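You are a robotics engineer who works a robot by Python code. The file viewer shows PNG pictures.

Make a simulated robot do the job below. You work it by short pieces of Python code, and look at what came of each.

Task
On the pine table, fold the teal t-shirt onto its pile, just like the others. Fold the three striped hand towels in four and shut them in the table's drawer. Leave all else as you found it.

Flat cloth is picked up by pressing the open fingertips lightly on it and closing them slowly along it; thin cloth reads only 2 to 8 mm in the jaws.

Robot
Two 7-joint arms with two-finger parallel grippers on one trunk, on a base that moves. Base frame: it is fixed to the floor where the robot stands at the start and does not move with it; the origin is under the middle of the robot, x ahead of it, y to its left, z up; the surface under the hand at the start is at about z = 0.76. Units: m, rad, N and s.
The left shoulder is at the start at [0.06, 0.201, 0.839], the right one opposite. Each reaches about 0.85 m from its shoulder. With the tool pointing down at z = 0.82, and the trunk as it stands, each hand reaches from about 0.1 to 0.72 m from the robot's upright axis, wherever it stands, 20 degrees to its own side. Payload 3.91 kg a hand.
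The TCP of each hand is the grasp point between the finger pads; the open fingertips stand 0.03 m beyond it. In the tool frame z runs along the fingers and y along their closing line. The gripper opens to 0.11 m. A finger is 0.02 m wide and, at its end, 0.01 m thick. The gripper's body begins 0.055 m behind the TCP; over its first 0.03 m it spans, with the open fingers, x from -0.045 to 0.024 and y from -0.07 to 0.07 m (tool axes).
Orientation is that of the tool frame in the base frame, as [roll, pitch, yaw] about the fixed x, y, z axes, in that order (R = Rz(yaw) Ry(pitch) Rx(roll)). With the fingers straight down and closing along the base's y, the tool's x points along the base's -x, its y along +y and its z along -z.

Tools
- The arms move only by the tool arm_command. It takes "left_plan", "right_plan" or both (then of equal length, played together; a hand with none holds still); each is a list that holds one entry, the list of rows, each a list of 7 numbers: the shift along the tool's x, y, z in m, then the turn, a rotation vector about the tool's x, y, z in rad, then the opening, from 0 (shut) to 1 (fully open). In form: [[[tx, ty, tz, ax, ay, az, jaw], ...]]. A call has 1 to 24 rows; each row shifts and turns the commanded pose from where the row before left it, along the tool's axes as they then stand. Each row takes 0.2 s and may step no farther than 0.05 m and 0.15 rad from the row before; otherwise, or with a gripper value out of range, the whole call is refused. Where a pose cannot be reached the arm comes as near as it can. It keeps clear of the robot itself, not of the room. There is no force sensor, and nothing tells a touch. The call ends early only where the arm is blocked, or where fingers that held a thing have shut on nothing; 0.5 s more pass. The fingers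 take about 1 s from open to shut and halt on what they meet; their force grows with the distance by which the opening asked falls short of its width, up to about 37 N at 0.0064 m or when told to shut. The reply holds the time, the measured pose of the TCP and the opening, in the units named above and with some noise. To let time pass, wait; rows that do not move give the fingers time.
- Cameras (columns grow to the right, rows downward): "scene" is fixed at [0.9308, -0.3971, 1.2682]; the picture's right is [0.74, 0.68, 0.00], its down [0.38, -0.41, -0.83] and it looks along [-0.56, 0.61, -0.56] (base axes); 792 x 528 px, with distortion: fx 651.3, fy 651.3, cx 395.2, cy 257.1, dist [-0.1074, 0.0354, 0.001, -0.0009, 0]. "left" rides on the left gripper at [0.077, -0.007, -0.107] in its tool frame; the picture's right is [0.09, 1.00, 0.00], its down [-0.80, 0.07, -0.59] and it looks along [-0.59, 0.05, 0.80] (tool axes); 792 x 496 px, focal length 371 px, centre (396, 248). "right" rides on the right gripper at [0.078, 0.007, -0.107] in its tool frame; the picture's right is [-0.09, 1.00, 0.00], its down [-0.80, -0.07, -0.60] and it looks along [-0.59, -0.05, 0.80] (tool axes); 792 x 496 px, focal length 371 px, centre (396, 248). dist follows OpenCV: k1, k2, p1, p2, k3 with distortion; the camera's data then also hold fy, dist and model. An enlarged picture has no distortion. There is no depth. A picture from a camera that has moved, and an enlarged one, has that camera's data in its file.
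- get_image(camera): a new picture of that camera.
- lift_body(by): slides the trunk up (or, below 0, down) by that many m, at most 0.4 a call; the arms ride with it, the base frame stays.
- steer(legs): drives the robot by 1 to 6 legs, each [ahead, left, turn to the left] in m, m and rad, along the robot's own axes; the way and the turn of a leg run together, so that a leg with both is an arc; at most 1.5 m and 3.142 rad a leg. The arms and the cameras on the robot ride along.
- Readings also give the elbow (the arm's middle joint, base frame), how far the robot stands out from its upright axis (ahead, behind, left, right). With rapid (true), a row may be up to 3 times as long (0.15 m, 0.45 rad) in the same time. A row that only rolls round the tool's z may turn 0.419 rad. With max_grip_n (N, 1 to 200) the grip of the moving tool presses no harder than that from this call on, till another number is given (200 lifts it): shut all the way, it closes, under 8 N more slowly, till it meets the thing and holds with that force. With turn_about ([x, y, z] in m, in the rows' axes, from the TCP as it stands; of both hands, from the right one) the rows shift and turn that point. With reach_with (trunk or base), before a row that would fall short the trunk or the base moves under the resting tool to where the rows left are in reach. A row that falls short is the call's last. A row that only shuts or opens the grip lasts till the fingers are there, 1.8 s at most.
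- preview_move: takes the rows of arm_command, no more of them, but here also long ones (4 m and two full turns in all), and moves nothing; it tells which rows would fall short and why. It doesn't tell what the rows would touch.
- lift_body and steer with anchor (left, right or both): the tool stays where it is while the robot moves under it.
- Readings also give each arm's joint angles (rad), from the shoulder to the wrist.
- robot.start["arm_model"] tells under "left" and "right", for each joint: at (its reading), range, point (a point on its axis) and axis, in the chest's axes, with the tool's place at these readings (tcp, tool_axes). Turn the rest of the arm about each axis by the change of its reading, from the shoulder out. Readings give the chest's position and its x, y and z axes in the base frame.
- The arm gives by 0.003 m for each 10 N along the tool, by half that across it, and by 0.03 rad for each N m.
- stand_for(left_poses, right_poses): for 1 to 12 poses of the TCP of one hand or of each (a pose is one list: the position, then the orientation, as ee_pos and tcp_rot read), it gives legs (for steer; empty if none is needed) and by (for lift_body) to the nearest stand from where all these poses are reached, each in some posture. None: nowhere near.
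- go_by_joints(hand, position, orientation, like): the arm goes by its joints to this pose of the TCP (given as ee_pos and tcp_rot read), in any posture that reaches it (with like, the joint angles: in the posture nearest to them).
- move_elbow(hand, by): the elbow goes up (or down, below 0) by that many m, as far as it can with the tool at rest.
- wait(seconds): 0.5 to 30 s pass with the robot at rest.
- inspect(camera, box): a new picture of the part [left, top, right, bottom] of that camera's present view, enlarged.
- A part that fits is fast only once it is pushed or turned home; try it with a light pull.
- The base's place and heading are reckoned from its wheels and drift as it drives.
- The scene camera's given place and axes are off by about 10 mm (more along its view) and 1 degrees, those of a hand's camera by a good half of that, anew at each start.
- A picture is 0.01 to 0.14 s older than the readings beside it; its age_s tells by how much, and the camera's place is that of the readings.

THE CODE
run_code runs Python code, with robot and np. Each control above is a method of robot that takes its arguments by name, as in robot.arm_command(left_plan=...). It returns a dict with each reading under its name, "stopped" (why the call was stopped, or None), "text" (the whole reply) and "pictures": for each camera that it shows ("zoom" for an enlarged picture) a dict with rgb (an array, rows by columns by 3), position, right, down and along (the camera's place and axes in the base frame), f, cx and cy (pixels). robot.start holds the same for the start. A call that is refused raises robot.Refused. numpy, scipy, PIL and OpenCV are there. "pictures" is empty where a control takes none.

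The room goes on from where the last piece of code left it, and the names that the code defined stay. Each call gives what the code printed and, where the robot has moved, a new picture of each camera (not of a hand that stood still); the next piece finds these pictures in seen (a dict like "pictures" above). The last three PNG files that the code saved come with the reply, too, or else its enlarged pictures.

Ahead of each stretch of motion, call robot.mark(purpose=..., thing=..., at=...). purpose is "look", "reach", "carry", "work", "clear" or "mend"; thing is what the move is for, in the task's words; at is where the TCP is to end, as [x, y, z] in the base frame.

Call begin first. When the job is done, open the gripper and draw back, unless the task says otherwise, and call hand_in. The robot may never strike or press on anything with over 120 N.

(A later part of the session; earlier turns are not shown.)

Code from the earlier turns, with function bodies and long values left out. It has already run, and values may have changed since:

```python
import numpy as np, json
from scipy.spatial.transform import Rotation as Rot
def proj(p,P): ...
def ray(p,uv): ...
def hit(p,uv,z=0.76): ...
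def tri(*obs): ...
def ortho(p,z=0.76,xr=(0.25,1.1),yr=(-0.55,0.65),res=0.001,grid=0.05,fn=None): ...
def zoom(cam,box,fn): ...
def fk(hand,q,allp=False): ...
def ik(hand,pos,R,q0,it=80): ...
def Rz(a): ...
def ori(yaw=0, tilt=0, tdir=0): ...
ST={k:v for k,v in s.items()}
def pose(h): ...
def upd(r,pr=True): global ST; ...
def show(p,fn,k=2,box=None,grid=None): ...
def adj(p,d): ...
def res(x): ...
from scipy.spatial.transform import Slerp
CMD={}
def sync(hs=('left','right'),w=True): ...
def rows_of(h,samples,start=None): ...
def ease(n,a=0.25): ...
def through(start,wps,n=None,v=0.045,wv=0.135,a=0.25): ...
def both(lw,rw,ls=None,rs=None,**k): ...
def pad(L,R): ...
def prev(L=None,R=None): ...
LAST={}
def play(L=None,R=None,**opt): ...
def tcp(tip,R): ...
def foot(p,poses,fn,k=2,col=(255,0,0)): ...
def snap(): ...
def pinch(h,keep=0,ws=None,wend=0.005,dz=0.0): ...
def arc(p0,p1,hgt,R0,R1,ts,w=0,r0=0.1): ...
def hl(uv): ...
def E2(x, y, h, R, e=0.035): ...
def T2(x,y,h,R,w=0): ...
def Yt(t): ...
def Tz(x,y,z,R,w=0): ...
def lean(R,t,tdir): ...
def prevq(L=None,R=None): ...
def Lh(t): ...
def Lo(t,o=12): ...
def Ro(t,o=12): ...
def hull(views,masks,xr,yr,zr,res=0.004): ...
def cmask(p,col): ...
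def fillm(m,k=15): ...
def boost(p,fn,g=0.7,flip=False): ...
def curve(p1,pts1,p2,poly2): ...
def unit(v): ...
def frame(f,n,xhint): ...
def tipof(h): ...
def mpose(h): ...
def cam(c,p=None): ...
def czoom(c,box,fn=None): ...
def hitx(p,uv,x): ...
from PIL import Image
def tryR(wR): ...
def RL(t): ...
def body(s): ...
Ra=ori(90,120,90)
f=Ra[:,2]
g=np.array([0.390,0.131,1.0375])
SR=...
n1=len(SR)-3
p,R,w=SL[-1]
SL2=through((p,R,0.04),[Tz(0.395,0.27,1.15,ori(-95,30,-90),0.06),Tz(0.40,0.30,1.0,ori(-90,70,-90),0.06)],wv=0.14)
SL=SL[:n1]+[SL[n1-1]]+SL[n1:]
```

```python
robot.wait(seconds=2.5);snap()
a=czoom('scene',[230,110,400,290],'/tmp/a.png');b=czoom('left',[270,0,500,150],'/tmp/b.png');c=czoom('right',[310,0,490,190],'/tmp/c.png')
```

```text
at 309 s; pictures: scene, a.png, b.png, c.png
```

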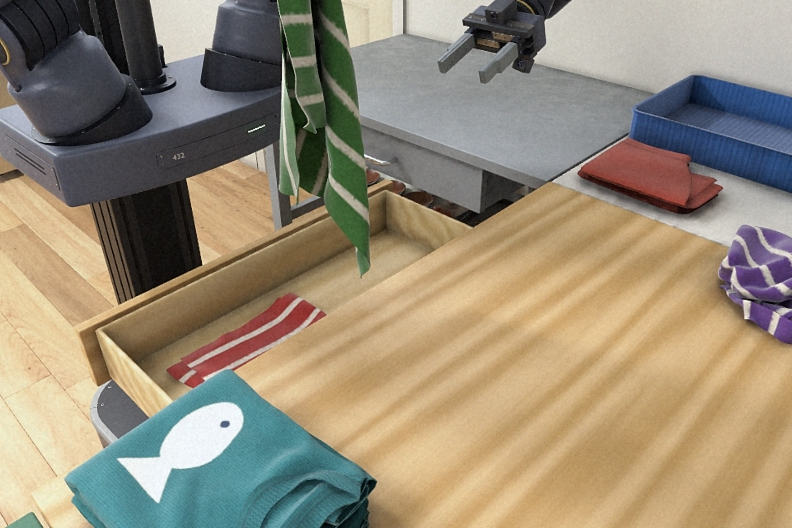

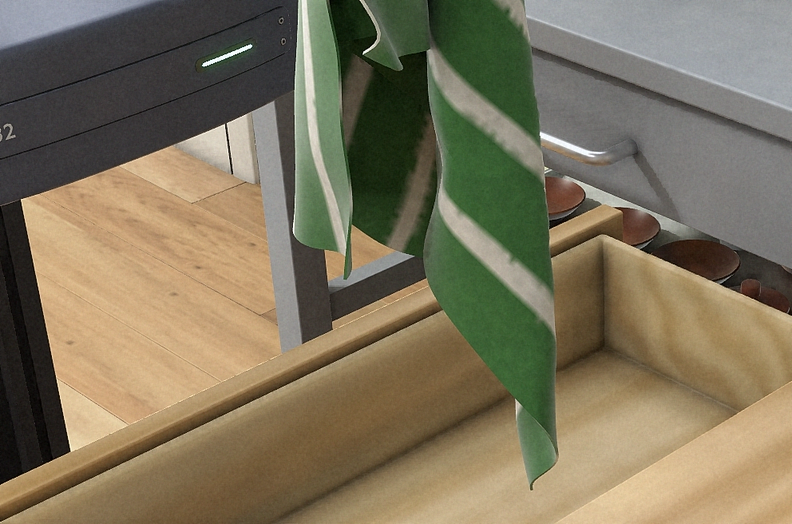

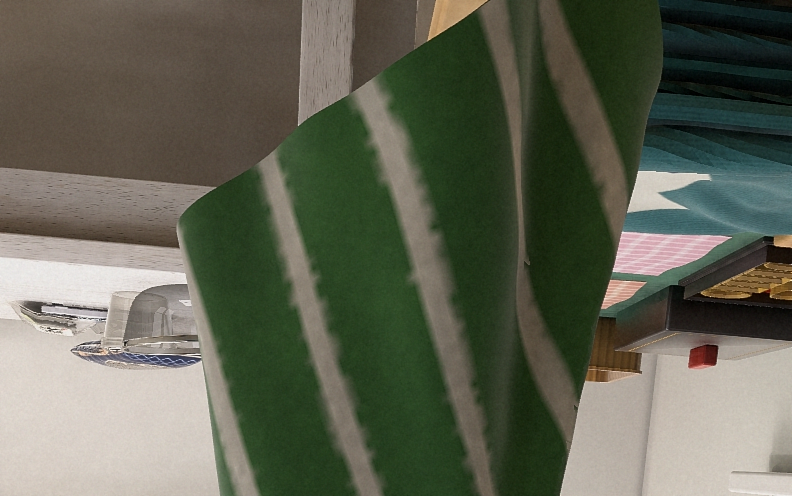

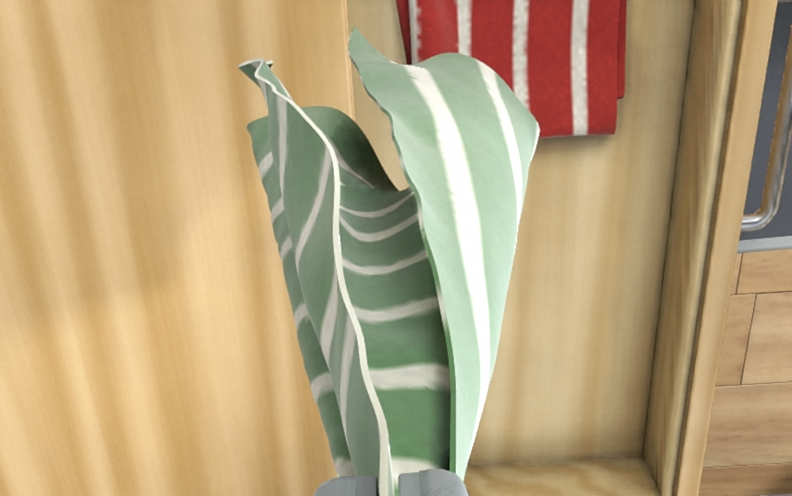

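```python
a2=czoom('scene',[262,150,352,215],'/tmp/a.png');c2=czoom('right',[355,0,455,62],'/tmp/c.png')
print('C',tri((a,(345,278)),(c,(352,30))),'B',tri((a,(401,69)),(c,(272,62))),'D',tri((a,(532,490)),(c,(250,125))))
print({k:v for k,v in ST.items() if 'allow' in k},ST['left_joint angles'],ST['right_joint angles'])
```

```text
C (array([ 0.4124, -0.0092,  0.9251]), [0.0011, 0.0011]) B (array([ 0.4425, -0.0068,  1.0159]), [0.0058, 0.0058]) D (array([0.4719, 0.0351, 0.8334]), [0.0062, 0.0062])
{"left joints allow a turn about the tool's z of": [0.698, -5.76], "right joints allow a turn about the tool's z of": [4.189, -2.094]} [0.585, 0.674, 0.094, 1.597, 0.693, 1.414, -2.377] [-0.262, 0.552, 0.649, 0.899, -0.562, 1.974, -0.876]
at 309 s; pictures: a.png, c.png
```

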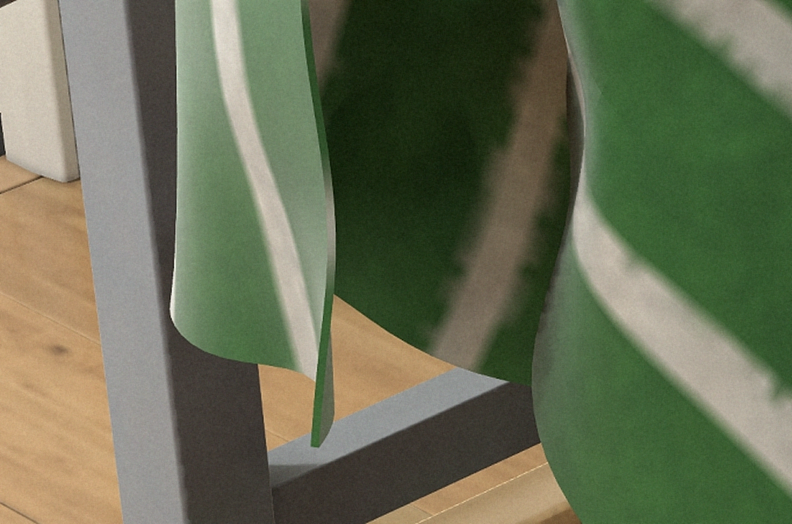

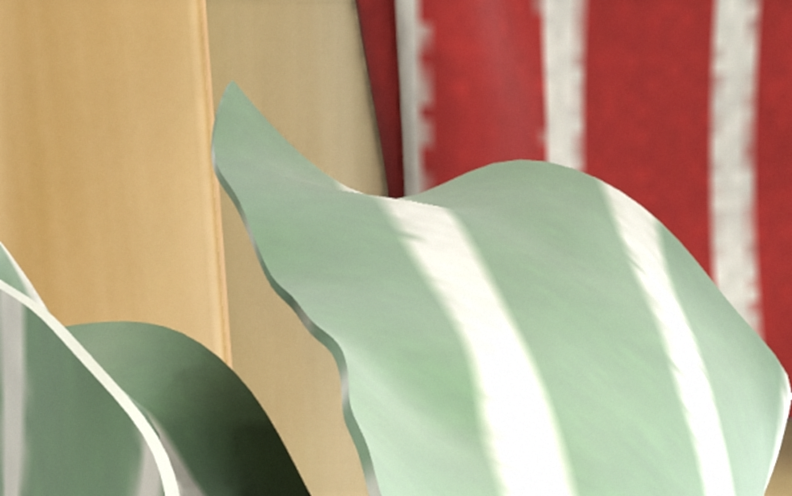

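```python
print(tri((a2,(315,446)),(c2,(233,82))))
longc=[(233,82),(214,140),(222,180),(270,275),(340,355),(350,420),(372,490)]
shortc=[(233,82),(280,135),(340,185),(395,198),(450,182),(520,160),(600,180),(680,240),(785,375)]
Lg=curve(a2,[(322,340),(332,230),(320,110),(306,5)],c2,longc)
Sg=curve(a2,[(305,373),(250,363),(200,348),(172,315)],c2,shortc)
```

```text
(array([ 0.4113, -0.0094,  0.924 ]), [0.0003, 0.0003])
(322, 340) (array([ 0.4126, -0.0078,  0.9402]), [0.0001, 0.0001]) [224. 110.]
(332, 230) (array([ 0.4135, -0.0049,  0.9561]), [0.0, 0.0]) [217. 154.]
(320, 110) (array([ 0.4124, -0.0041,  0.9733]), [0.0, 0.0]) [222. 180.]
(306, 5) (array([ 0.4107, -0.0035,  0.9878]), [0.0, 0.0]) [234. 203.]
(305, 373) (array([ 0.4105, -0.0097,  0.9351]), [0.0, 0.0]) [238.  87.]
(250, 363) (array([0.3773, 0.0056, 0.9191]), [0.0, 0.0]) [479. 173.]
(200, 348) (array([0.3624, 0.0077, 0.9156]), [0.0, 0.0]) [581. 175.]
(172, 315) (array([0.3597, 0.0067, 0.9207]), [0.0011, 0.0011]) [597. 179.]
at 309 s; pictures: none, as the robot has not moved
```

```python
print(np.round(hit(c2,(395,198),0.921),4),np.round(hit(c2,(340,185),0.922),4))
dy=113;ax0=np.array([0.40,0.02]);ax1=np.array([0.385,0.0])
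Cn=np.r_[ax1+(Rz(dy)@np.r_[np.array([0.4113,-0.0094])-ax0,0])[:2],0.924];hd=142+dy-360
Rb=ori(hd,90,hd);f=Rb[:,2];g=Cn+np.array([0,0,0.012])+0.027*f
print(Cn,hd)
SR=through(CMD['right'],[Tz(*ax1,1.28,Rz(dy)@CMD['right'][1])],wv=0.135)
SL=through(CMD['left'],[Tz(*(g-0.125*f+np.array([0,0,0.0])),Rb,0.045)],n=len(SR))
print(len(SR),prevq(SL,SR))
SL2=through(SL[-1],[Tz(*g,Rb,0.045)])
print(prevq(SL+SL2,SR))
```

```text
[0.3897 0.0074 0.921 ] [0.3975 0.005  0.922 ]
[0.4076 0.0219 0.924 ] -105
17 every row is in reach
every row is in reach
at 309 s; pictures: scene
```

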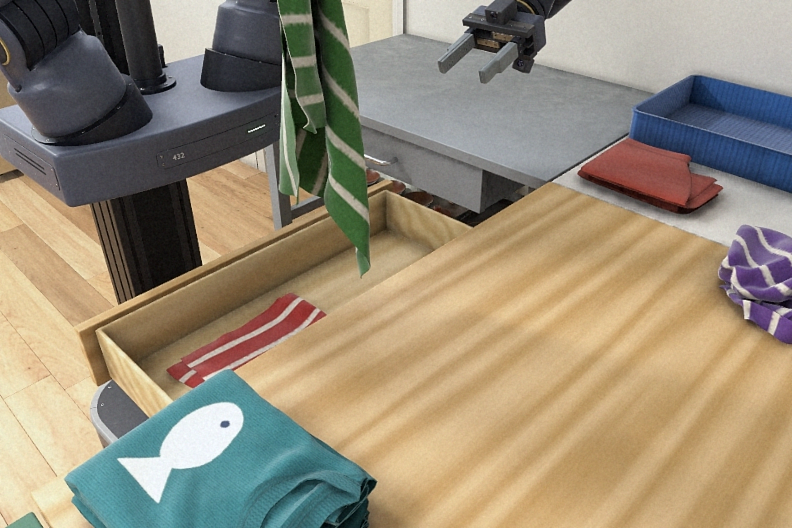

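```python
robot.mark(purpose='reach',thing='green striped hand towel',at=list(SL[-1][0]))
play(SL,SR);robot.wait(seconds=1.5);snap()
a=czoom('scene',[230,110,400,290],'/tmp/a.png');b=czoom('left',[270,0,530,200],'/tmp/b.png')
```

```text
t 312.8 stop None | L [0.4414, 0.1449, 0.9363] 0.0444 | R [0.387, 0.0002, 1.3101] 0.0019
   left err mm [ 0.6 -0.6  0.3] rot [-0.  -0.  -0.4]
   right err mm [ 0.6 -0.4  0.1] rot [ 0.2 -0.1 -0. ]
at 314 s; pictures: scene, right, left, a.png, b.png
```

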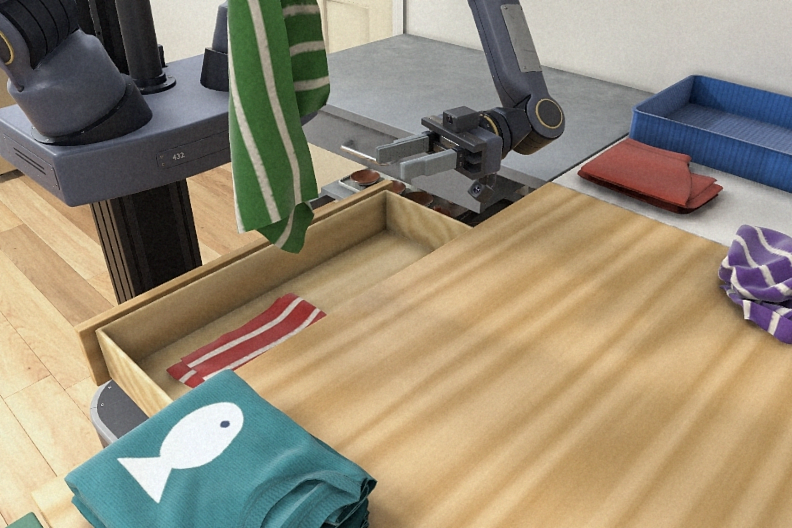

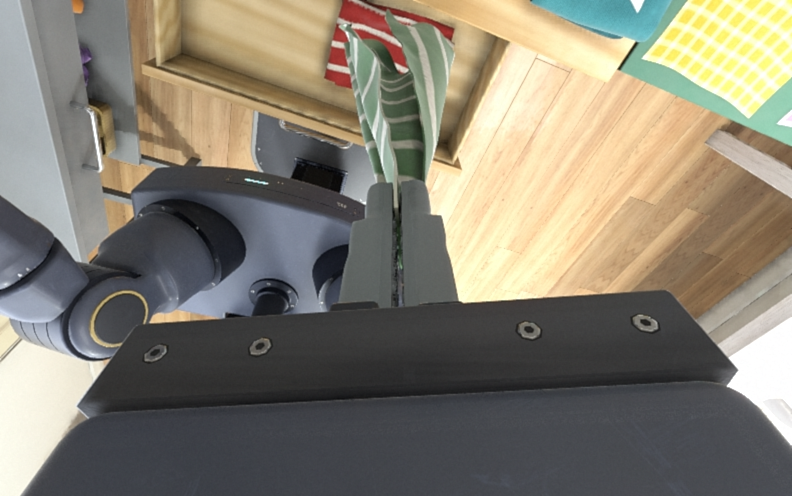

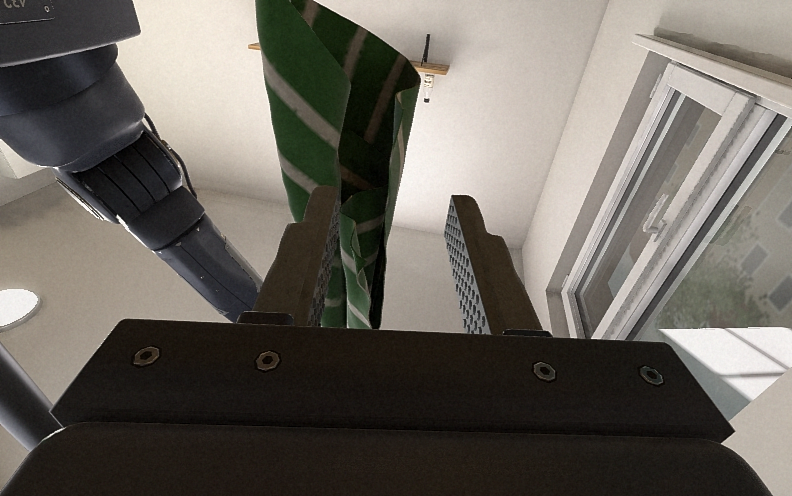

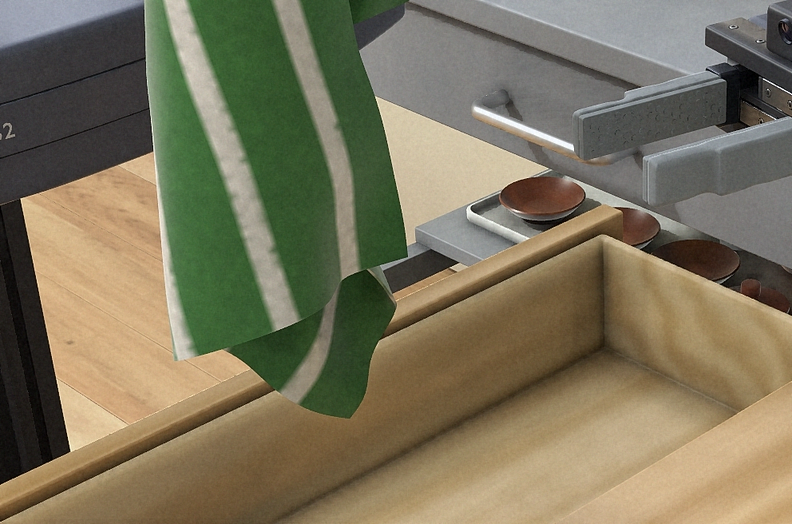

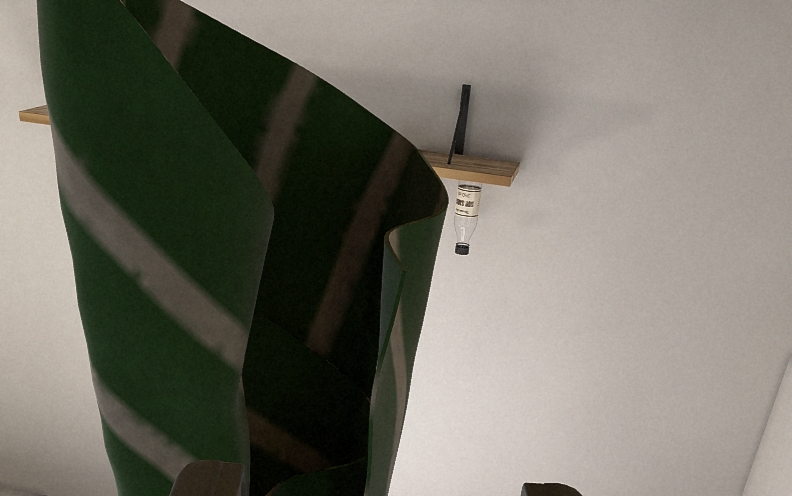

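```python
print(tri((a,(407,257)),(b,(404,270))),tri((a,(362,271)),(b,(388,235))), tri((a,(290,322)),(b,(444,195))))
print('other edge',tri((a,(396,305)),(b,(272,205))))
print('pred',proj(a,[Cn]),proj(b,[Cn]))
```

```text
(array([0.413 , 0.0201, 0.9225]), [0.0001, 0.0001]) (array([0.4044, 0.0039, 0.9193]), [0.0004, 0.0004]) (array([ 0.4106, -0.0369,  0.9161]), [0.0002, 0.0002])
other edge (array([0.3885, 0.0325, 0.899 ]), [0.0107, 0.0107])
pred [[401.3244 248.1523]] [[380.3463 275.1299]]
at 314 s; pictures: none, as the robot has not moved
```

```python
g=np.array([0.4055,-0.0055,0.9335])
SL=through(CMD['left'],[Tz(*(g-0.05*f),Rb,0.034),Tz(*g,Rb,0.034)],v=0.028)
print(len(SL),prevq(SL))
robot.mark(purpose='reach',thing='green striped hand towel',at=list(SL[-1][0]))
p,R,w=SL[-1]
play(SL+[(p,R,0)]);snap()
a=czoom('scene',[230,130,400,270],'/tmp/a.png')
```

```text
6 every row is in reach
t 316.9 stop None | L [0.4136, 0.022, 0.9339] 0.0019 | R [0.3869, -0.0002, 1.3101] 0.0019
   left err mm [ 0.3 -1.5  0.4] rot [-0.  0. -0.]
at 317 s; pictures: scene, left, a.png
```

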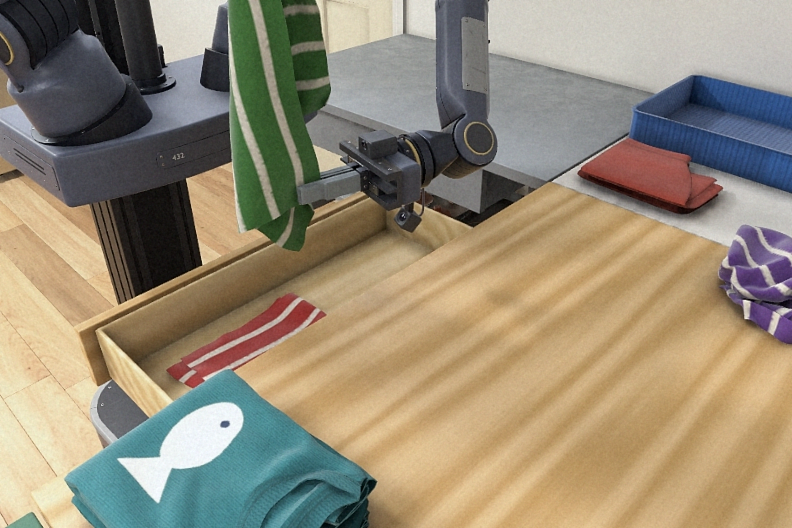

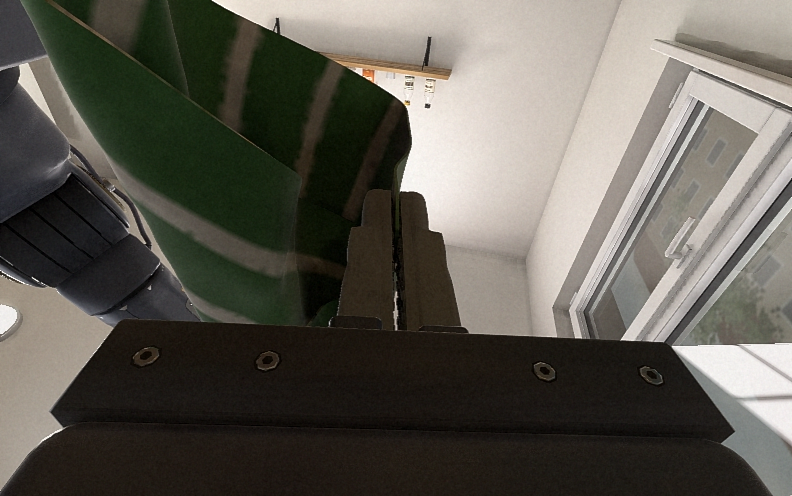

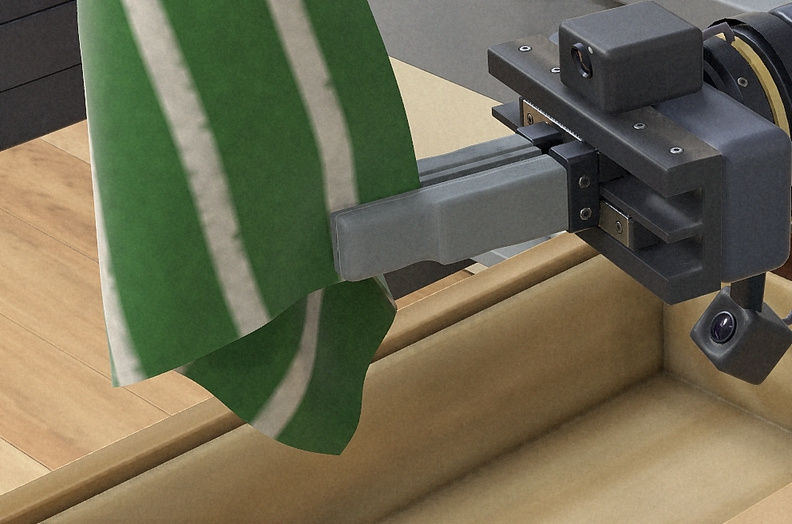

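```python
pl0=tipof('left');pr0=tipof('right');Rl0=CMD['left'][1];Rr0=CMD['right'][1]
Rl1=Lo(0,13);Rr1=Ro(0,9)
n=17;SL=[];SR=[]
sl=Slerp([0,1],Rot.from_matrix([Rl0,Rl1]));sr=Slerp([0,1],Rot.from_matrix([Rr0,Rr1]))
c0=(pl0+pr0)/2;c1=np.array([0.40,0.10,1.085]);d0=pl0-pr0
for u in ease(n,0.2):
    th=u*np.pi/2;L=0.347+(0.362-0.347)*u-0.02*np.sin(np.pi*u)
    d=np.array([d0[0]*(1-u),d0[1]*(1-u)+L*np.sin(th),-L*np.cos(th)]);c=c0+(c1-c0)*u+np.array([0,0,0.01*np.sin(np.pi*u)])
    SL.append(Tz(*(c+d/2),sl(u).as_matrix()));SR.append(Tz(*(c-d/2),sr(u).as_matrix()))
rl=np.array(rows_of('left',SL));rr=np.array(rows_of('right',SR))
print(np.linalg.norm(rl[:,:3],axis=1).max(),np.linalg.norm(rl[:,3:6],axis=1).max(),np.linalg.norm(rr[:,3:6],axis=1).max())
t=prevq(SL,SR);print(t)
if 'every row' in t:
    robot.mark(purpose='work',thing='green striped hand towel',at=list(SL[-1][0]))
    play(SL,SR);snap()
```

```text
0.024833174273073754 0.090490207255353 0.13083915115399947
every row is in reach
t 321.7 stop None | L [0.3997, 0.2872, 1.1139] 0.0019 | R [0.4, -0.0862, 1.1149] 0.0019
   left err mm [-0.3 -0.5 -0.3] rot [-0.  -0.1  0. ]
   right err mm [ 0.  -0.5  0.3] rot [ 0.1 -0.   0.1]
at 323 s; pictures: scene, right, left
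```

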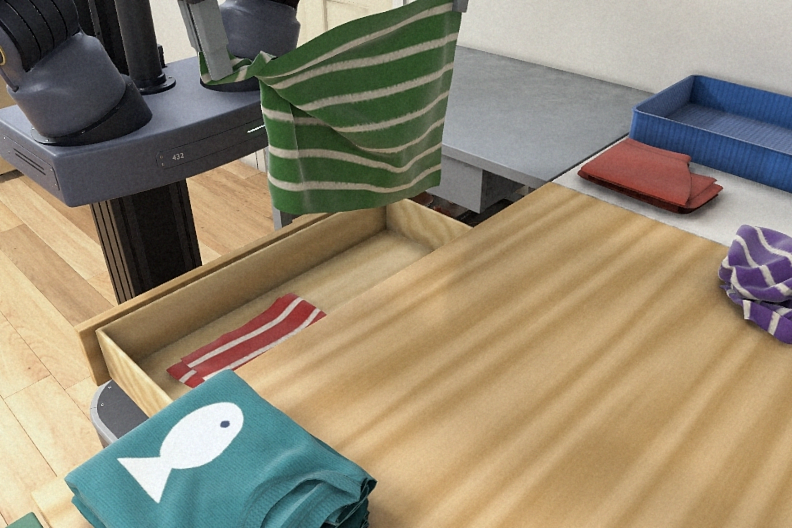

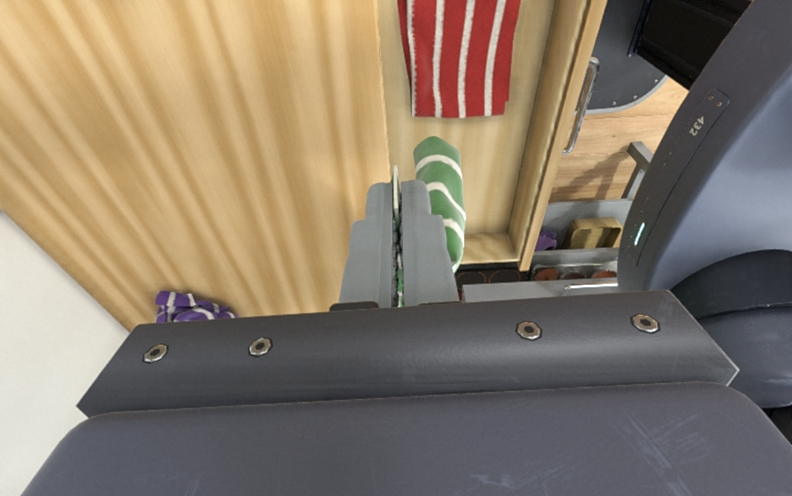

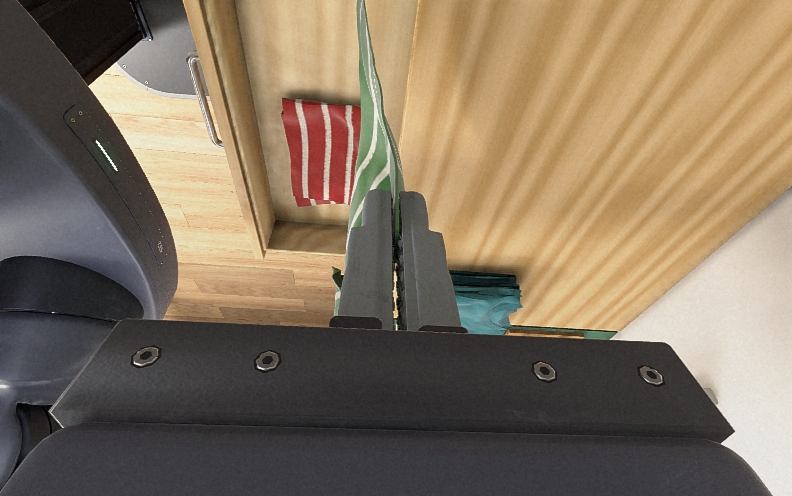

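```python
a=czoom('scene',[185,10,335,130],'/tmp/a.png');a1=czoom('scene',[180,0,480,230],'/tmp/b.png');b=czoom('right',[350,110,510,290],'/tmp/c.png')
```

```text
at 323 s; pictures: a.png, b.png, c.png
```

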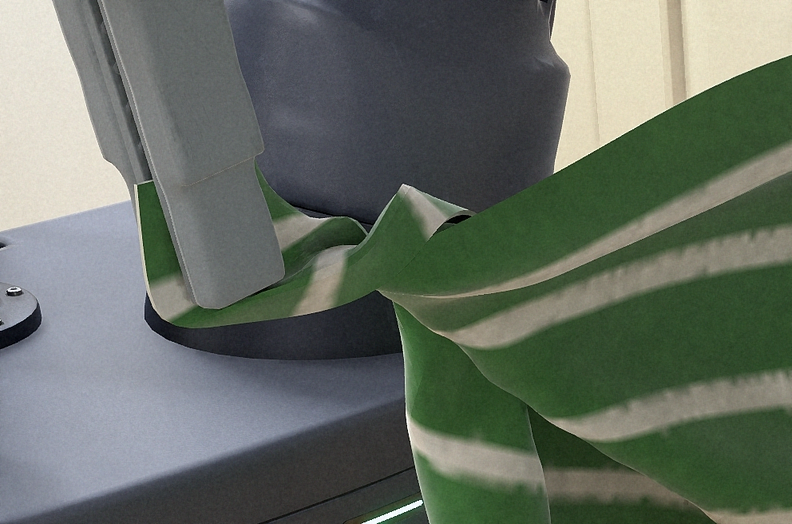

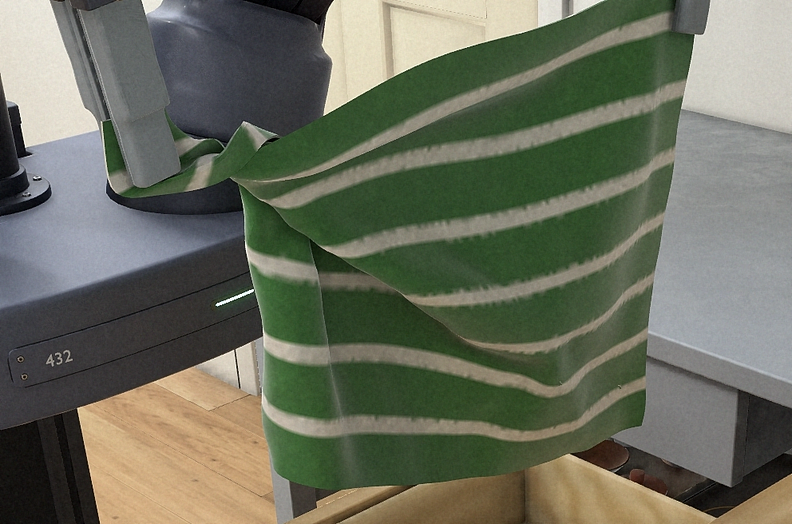

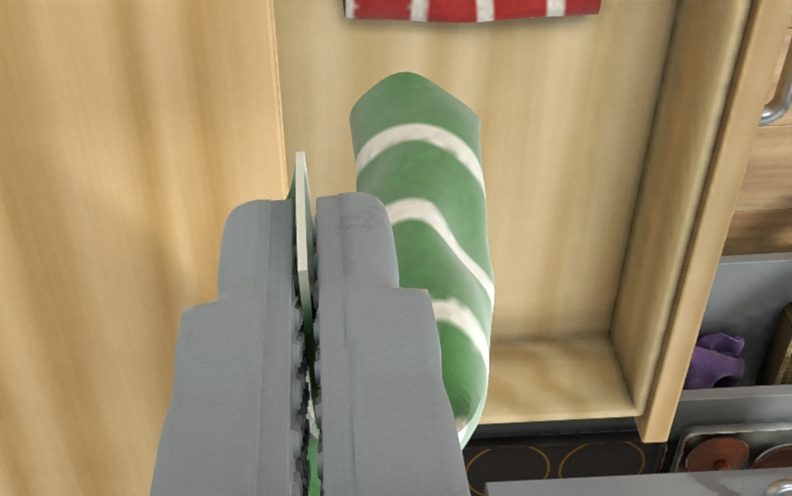

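```python
SL,SR=both([Tz(0.385,0.17,1.28,ori(-90,3,-90))],[Tz(0.39,-0.10,1.09,ori(90,38,90))],v=0.035)
n1=len(SR);SR[-1]=(SR[-1][0],SR[-1][1],0.04)
SR=SR+[SR[-1]]*2
SR+=through(SR[-1],[Tz(0.385,-0.12,0.98,ori(90,70,90),0.06)])
print(len(SR),prevq(SL,SR))
robot.mark(purpose='mend',thing='green striped hand towel',at=list(SL[-1][0]))
play(SL,SR);robot.wait(seconds=3);snap()
a=czoom('scene',[280,0,500,250],'/tmp/a.png');b=czoom('right',[270,0,530,250],'/tmp/b.png');c=czoom('left',[300,0,500,200],'/tmp/c.png')
```

```text
15 every row is in reach
t 326.5 stop None | L [0.3835, 0.1712, 1.3099] 0.0019 | R [0.3848, -0.149, 0.9906] 0.0596
   left err mm [-1.5 -0.4 -0.1] rot [ 0.1 -0.1  0. ]
   right err mm [-0.2 -0.8  0.3] rot [-0.1  0.2  0.2]
at 332 s; pictures: scene, right, left, a.png, b.png, c.png
```

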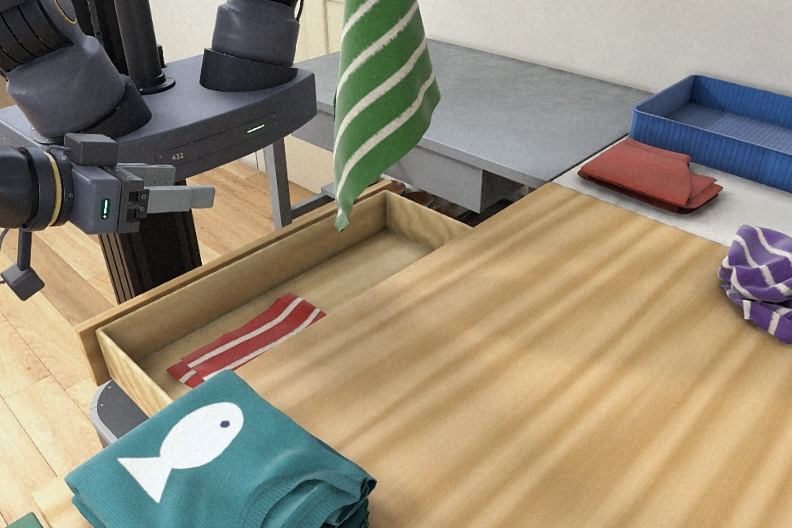

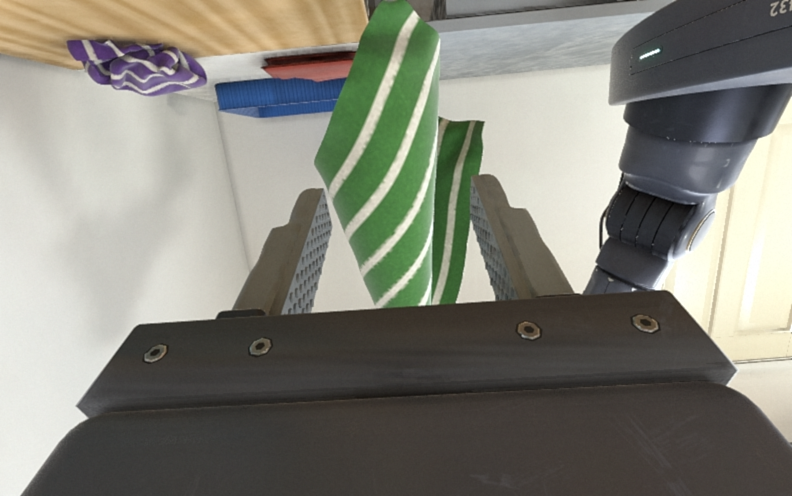

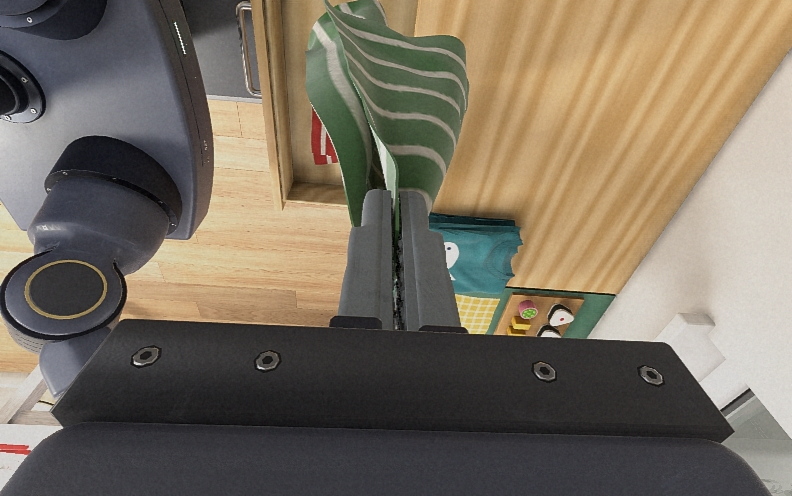

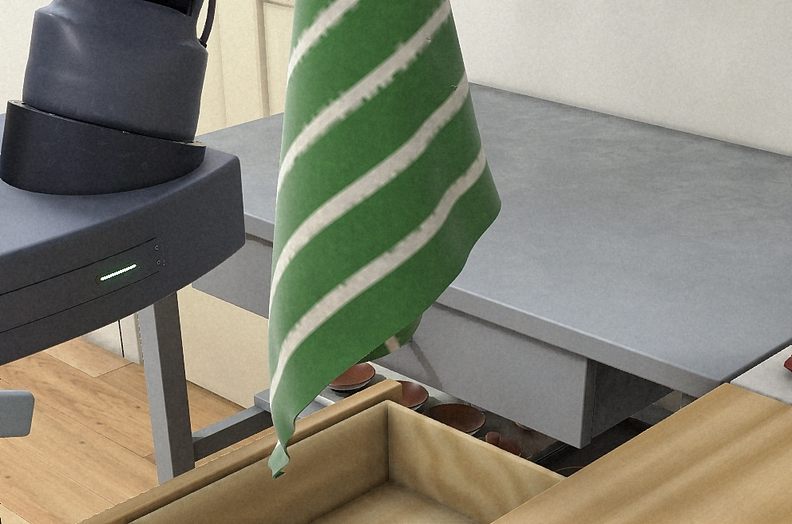

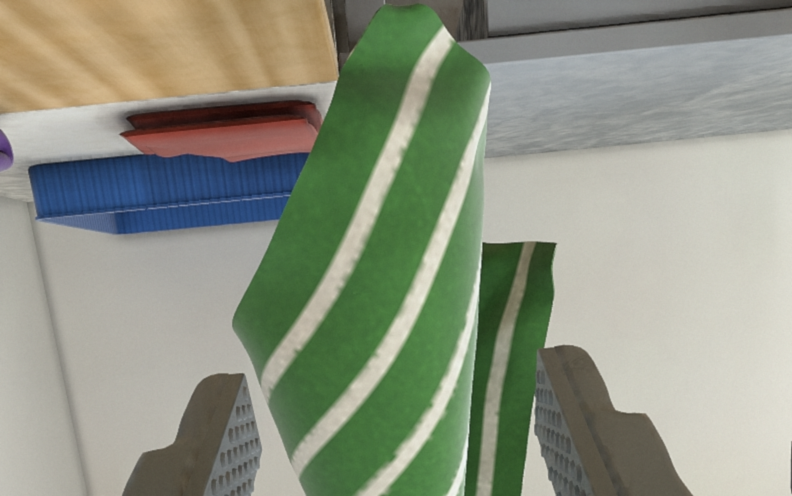

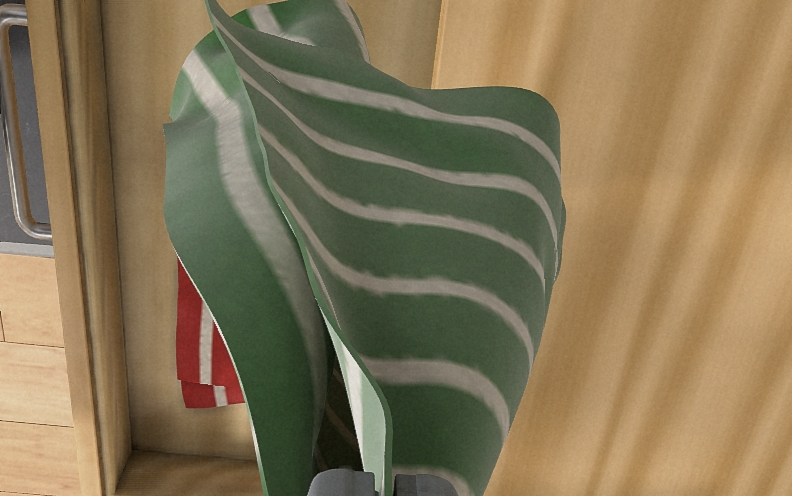

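```python
b2=czoom('right',[425,95,515,151],'/tmp/b.png');c2=czoom('left',[285,0,405,75],'/tmp/c.png')
print(tri((b,(555,243)),(c,(164,124))),tri((b,(527,243)),(c,(190,55))))
print({k:v for k,v in ST.items() if 'allow' in k})
```

```text
(array([0.2934, 0.1577, 0.945 ]), [0.0055, 0.0055]) (array([0.3053, 0.185 , 0.9425]), [0.0048, 0.0048])
{"left joints allow a turn about the tool's z of": [2.094, -4.363], "right joints allow a turn about the tool's z of": [5.76, -1.92]}
at 333 s; pictures: b.png, c.png
```

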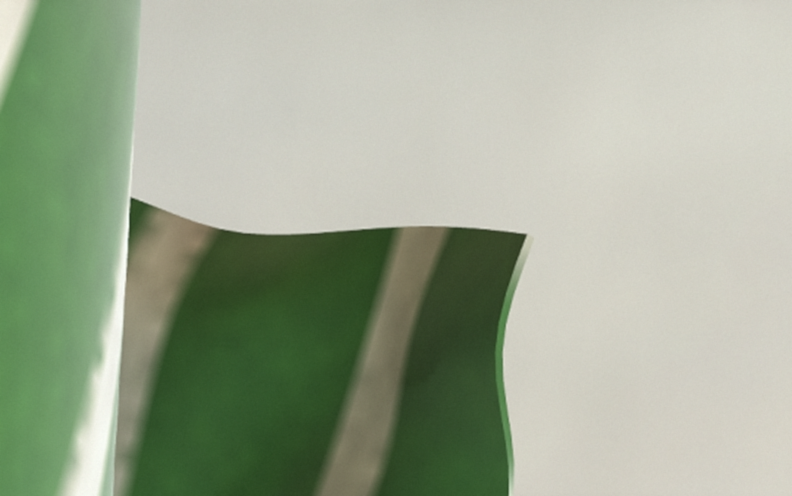

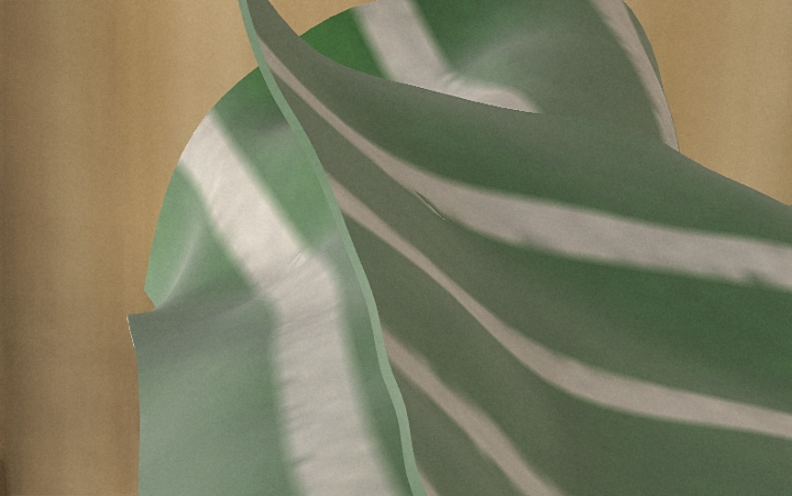

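```python
A=tri((b2,(530,235)),(c2,(145,290)));s1=tri((b2,(423,227)),(c2,(197,135)));s2=tri((b2,(182,216)),(c2,(385,0)))
print(A,s1,s2)
d=s1[0]-A[0];print(np.degrees(np.arctan2(d[1],d[0])),np.linalg.norm(d))
```

```text
(array([0.2905, 0.1628, 0.9435]), [0.0018, 0.0018]) (array([0.2999, 0.1857, 0.9406]), [0.0019, 0.0019]) (array([0.3299, 0.2062, 0.9354]), [0.0016, 0.0016])
67.56061818451616 0.024930974027317483
at 333 s; pictures: none, as the robot has not moved
```

```python
dy=22;ax0=np.array([0.3835,0.170]);ax1=np.array([0.425,0.17]);zt=1.27
An=np.r_[ax1+(Rz(dy)@np.r_[A[0][:2]-ax0,0])[:2],A[0][2]+zt-1.28];hd=89
Rb=ori(hd,90,hd);f=Rb[:,2];g=An+np.array([0,0,0.012])+0.027*f
SL,SR=both([Tz(*ax1,zt,Rz(dy)@CMD['left'][1])],[Tz(*(g-0.11*f),Rb,0.04)],v=0.03)
print(An,len(SR),prevq(SL,SR+through(SR[-1],[Tz(*g,Rb,0.04)])))
robot.mark(purpose='reach',thing='green striped hand towel',at=list(SR[-1][0]))
play(SL,SR);robot.wait(seconds=2);snap()
a=czoom('scene',[280,60,470,250],'/tmp/a.png');b=czoom('right',[290,20,510,220],'/tmp/b.png');c=czoom('left',[285,0,445,100],'/tmp/c.png')
```

```text
[0.3414 0.1285 0.9335] 7 every row is in reach
t 334.5 stop None | L [0.4236, 0.1718, 1.3] 0.0019 | R [0.3399, 0.0158, 0.9465] 0.0416
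   left err mm [-0.8  0.3  0. ] rot [ 0.   0.  -0.1]
   right err mm [0.4 0.3 1. ] rot [-0.  0.  0.]
at 339 s; pictures: scene, right, left, a.png, b.png, c.png
```

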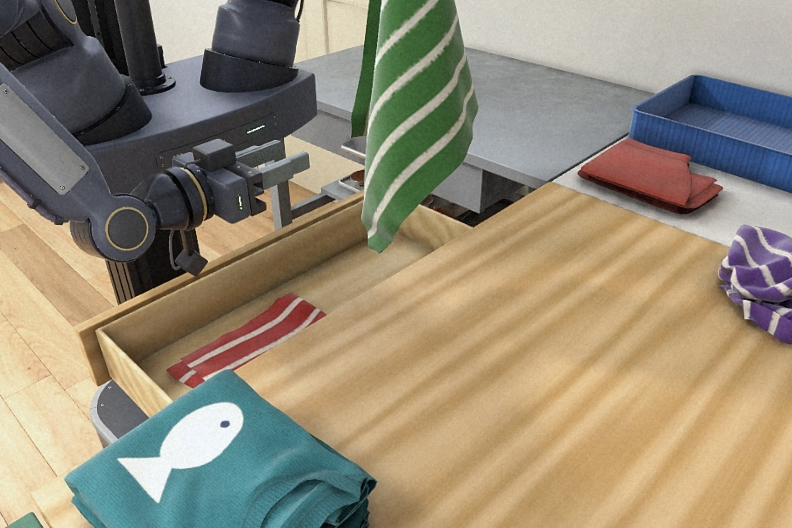

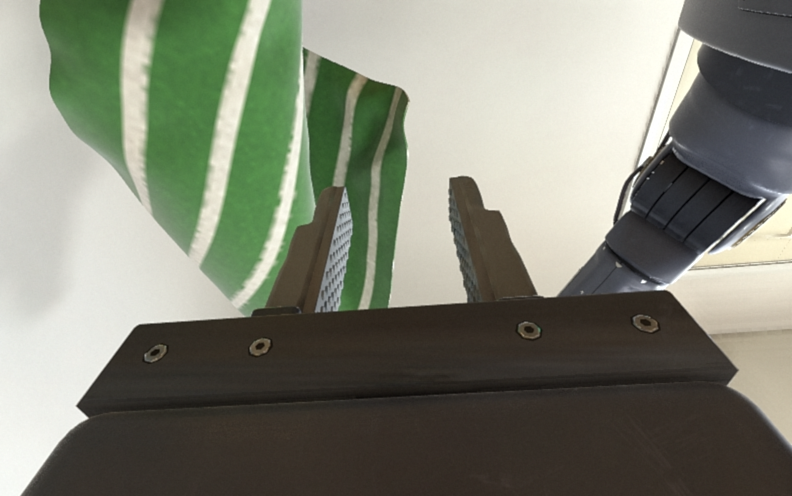

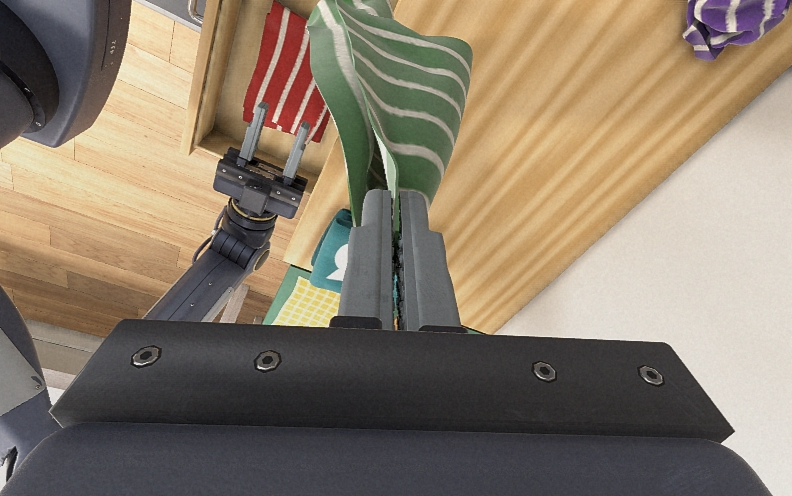

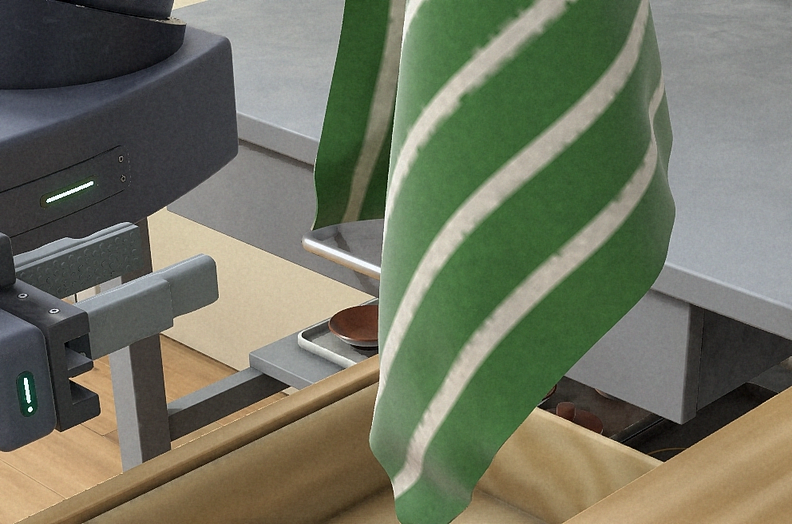

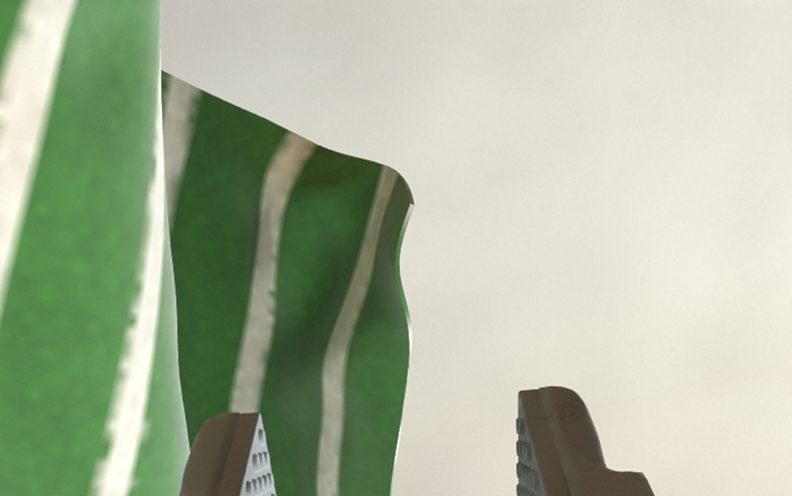

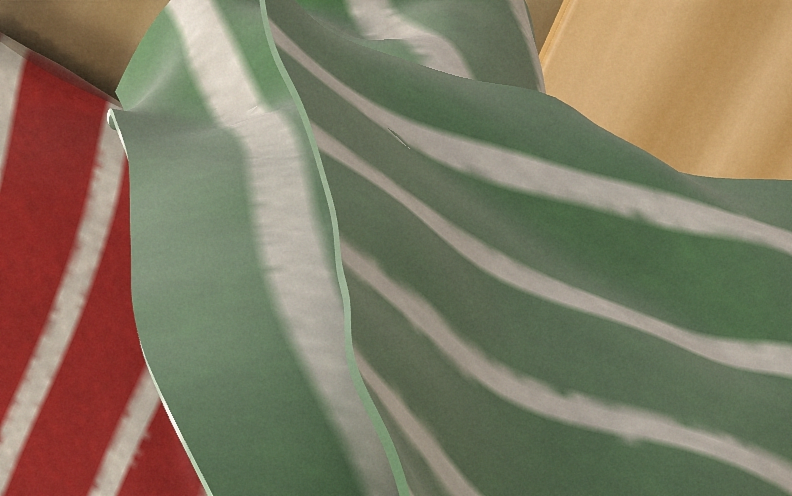

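```python
A=tri((a,(314,231)),(b,(412,205)));s1=tri((a,(350,222)),(b,(390,168)));print(A,s1)
d=unit(s1[0]-A[0]);g=A[0]+0.027*np.array([d[0],d[1],0])+np.array([0,0,0.0105]);print(g,np.degrees(np.arctan2(d[1],d[0])))
SR=through(CMD['right'],[Tz(*(g-0.05*f),Rb,0.036),Tz(*g,Rb,0.036)],v=0.028)
t=prevq(None,SR);print(t)
if 'every row' in t and A[1][0]<0.002:
    robot.mark(purpose='reach',thing='green striped hand towel',at=list(SR[-1][0]))
    p,R,w=SR[-1]
    play(None,SR+[(p,R,0)]);snap()
    a=czoom('scene',[280,80,420,190],'/tmp/a.png')
```

```text
(array([0.3357, 0.1348, 0.9305]), [0.001, 0.001]) (array([0.3399, 0.1558, 0.9282]), [0.0028, 0.0028])
[0.3409 0.1611 0.941 ] 78.74065101266926
every row is in reach
t 343.3 stop None | L [0.4235, 0.1721, 1.3] 0.0019 | R [0.3406, 0.1311, 0.9417] 0.0019
   right err mm [0.2 0.  0.7] rot [-0.  -0.   0.4]
at 344 s; pictures: scene, right, a.png
```

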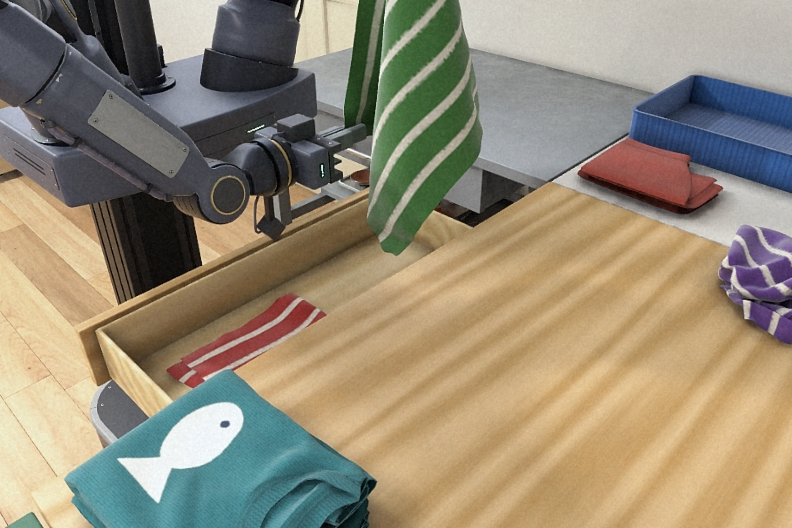

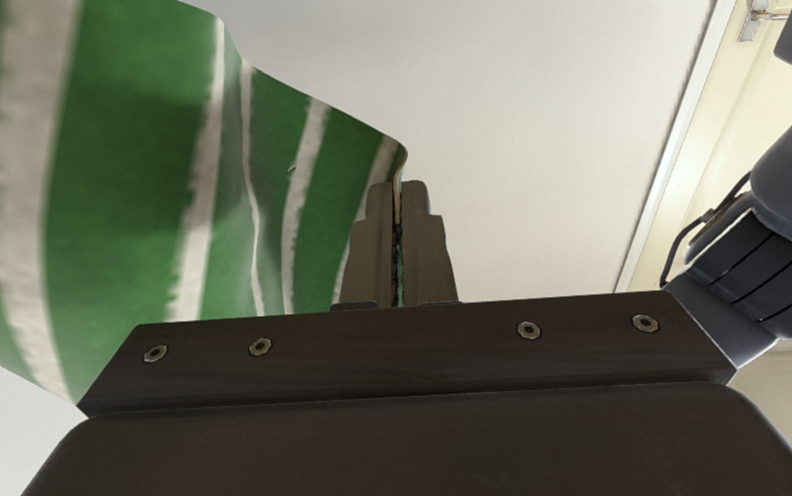

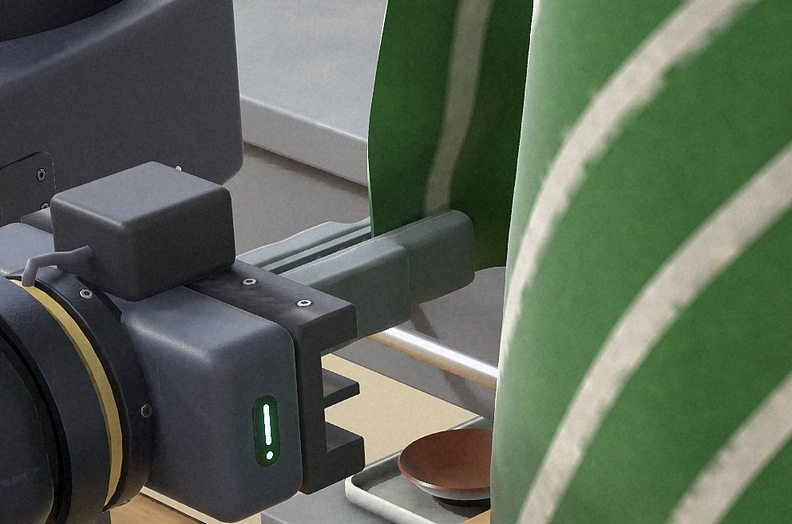

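```python
def spread(c1,L1,n=15,Rl1=Lo(0,13),Rr1=Ro(0,9)):
    pl0=tipof('left');pr0=tipof('right');Rl0=CMD['left'][1];Rr0=CMD['right'][1]
    SL=[];SR=[]
    sl=Slerp([0,1],Rot.from_matrix([Rl0,Rl1]));sr=Slerp([0,1],Rot.from_matrix([Rr0,Rr1]))
    c0=(pl0+pr0)/2;d0=pl0-pr0;L0=abs(d0[2]);sg=np.sign(d0[2])
    for u in ease(n,0.2):
        th=u*np.pi/2;L=L0+(L1-L0)*u-0.02*np.sin(np.pi*u)
        d=np.array([d0[0]*(1-u),d0[1]*(1-u)+L*np.sin(th),sg*L*np.cos(th)]);c=c0+(np.array(c1)-c0)*u+np.array([0,0,0.01*np.sin(np.pi*u)])
        SL.append(Tz(*(c+d/2),sl(u).as_matrix()));SR.append(Tz(*(c-d/2),sr(u).as_matrix()))
    rl=np.array(rows_of('left',SL));rr=np.array(rows_of('right',SR))
    print([round(np.linalg.norm(r[:,k:k+3],axis=1).max(),3) for r in(rl,rr) for k in(0,3)])
    return SL,SR
SL,SR=spread([0.39,0.10,1.075],0.366)
t=prevq(SL,SR);print(t)
if 'every row' in t:
    robot.mark(purpose='work',thing='green striped hand towel',at=list(SR[-1][0]))
    play(SL,SR);snap();a1=czoom('scene',[160,0,490,250],'/tmp/a.png')
```

```text
[np.float64(0.024), np.float64(0.032), np.float64(0.024), np.float64(0.106)]
every row is in reach
t 349.5 stop None | L [0.3895, 0.289, 1.104] 0.0019 | R [0.3902, -0.0871, 1.1051] 0.0019
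   left err mm [-0.5 -0.7 -0.2] rot [ 0.2 -0.2  0.1]
   right err mm [0.2 0.6 0.5] rot [-0.1 -0.  -0.1]
at 351 s; pictures: scene, right, left, a.png
```

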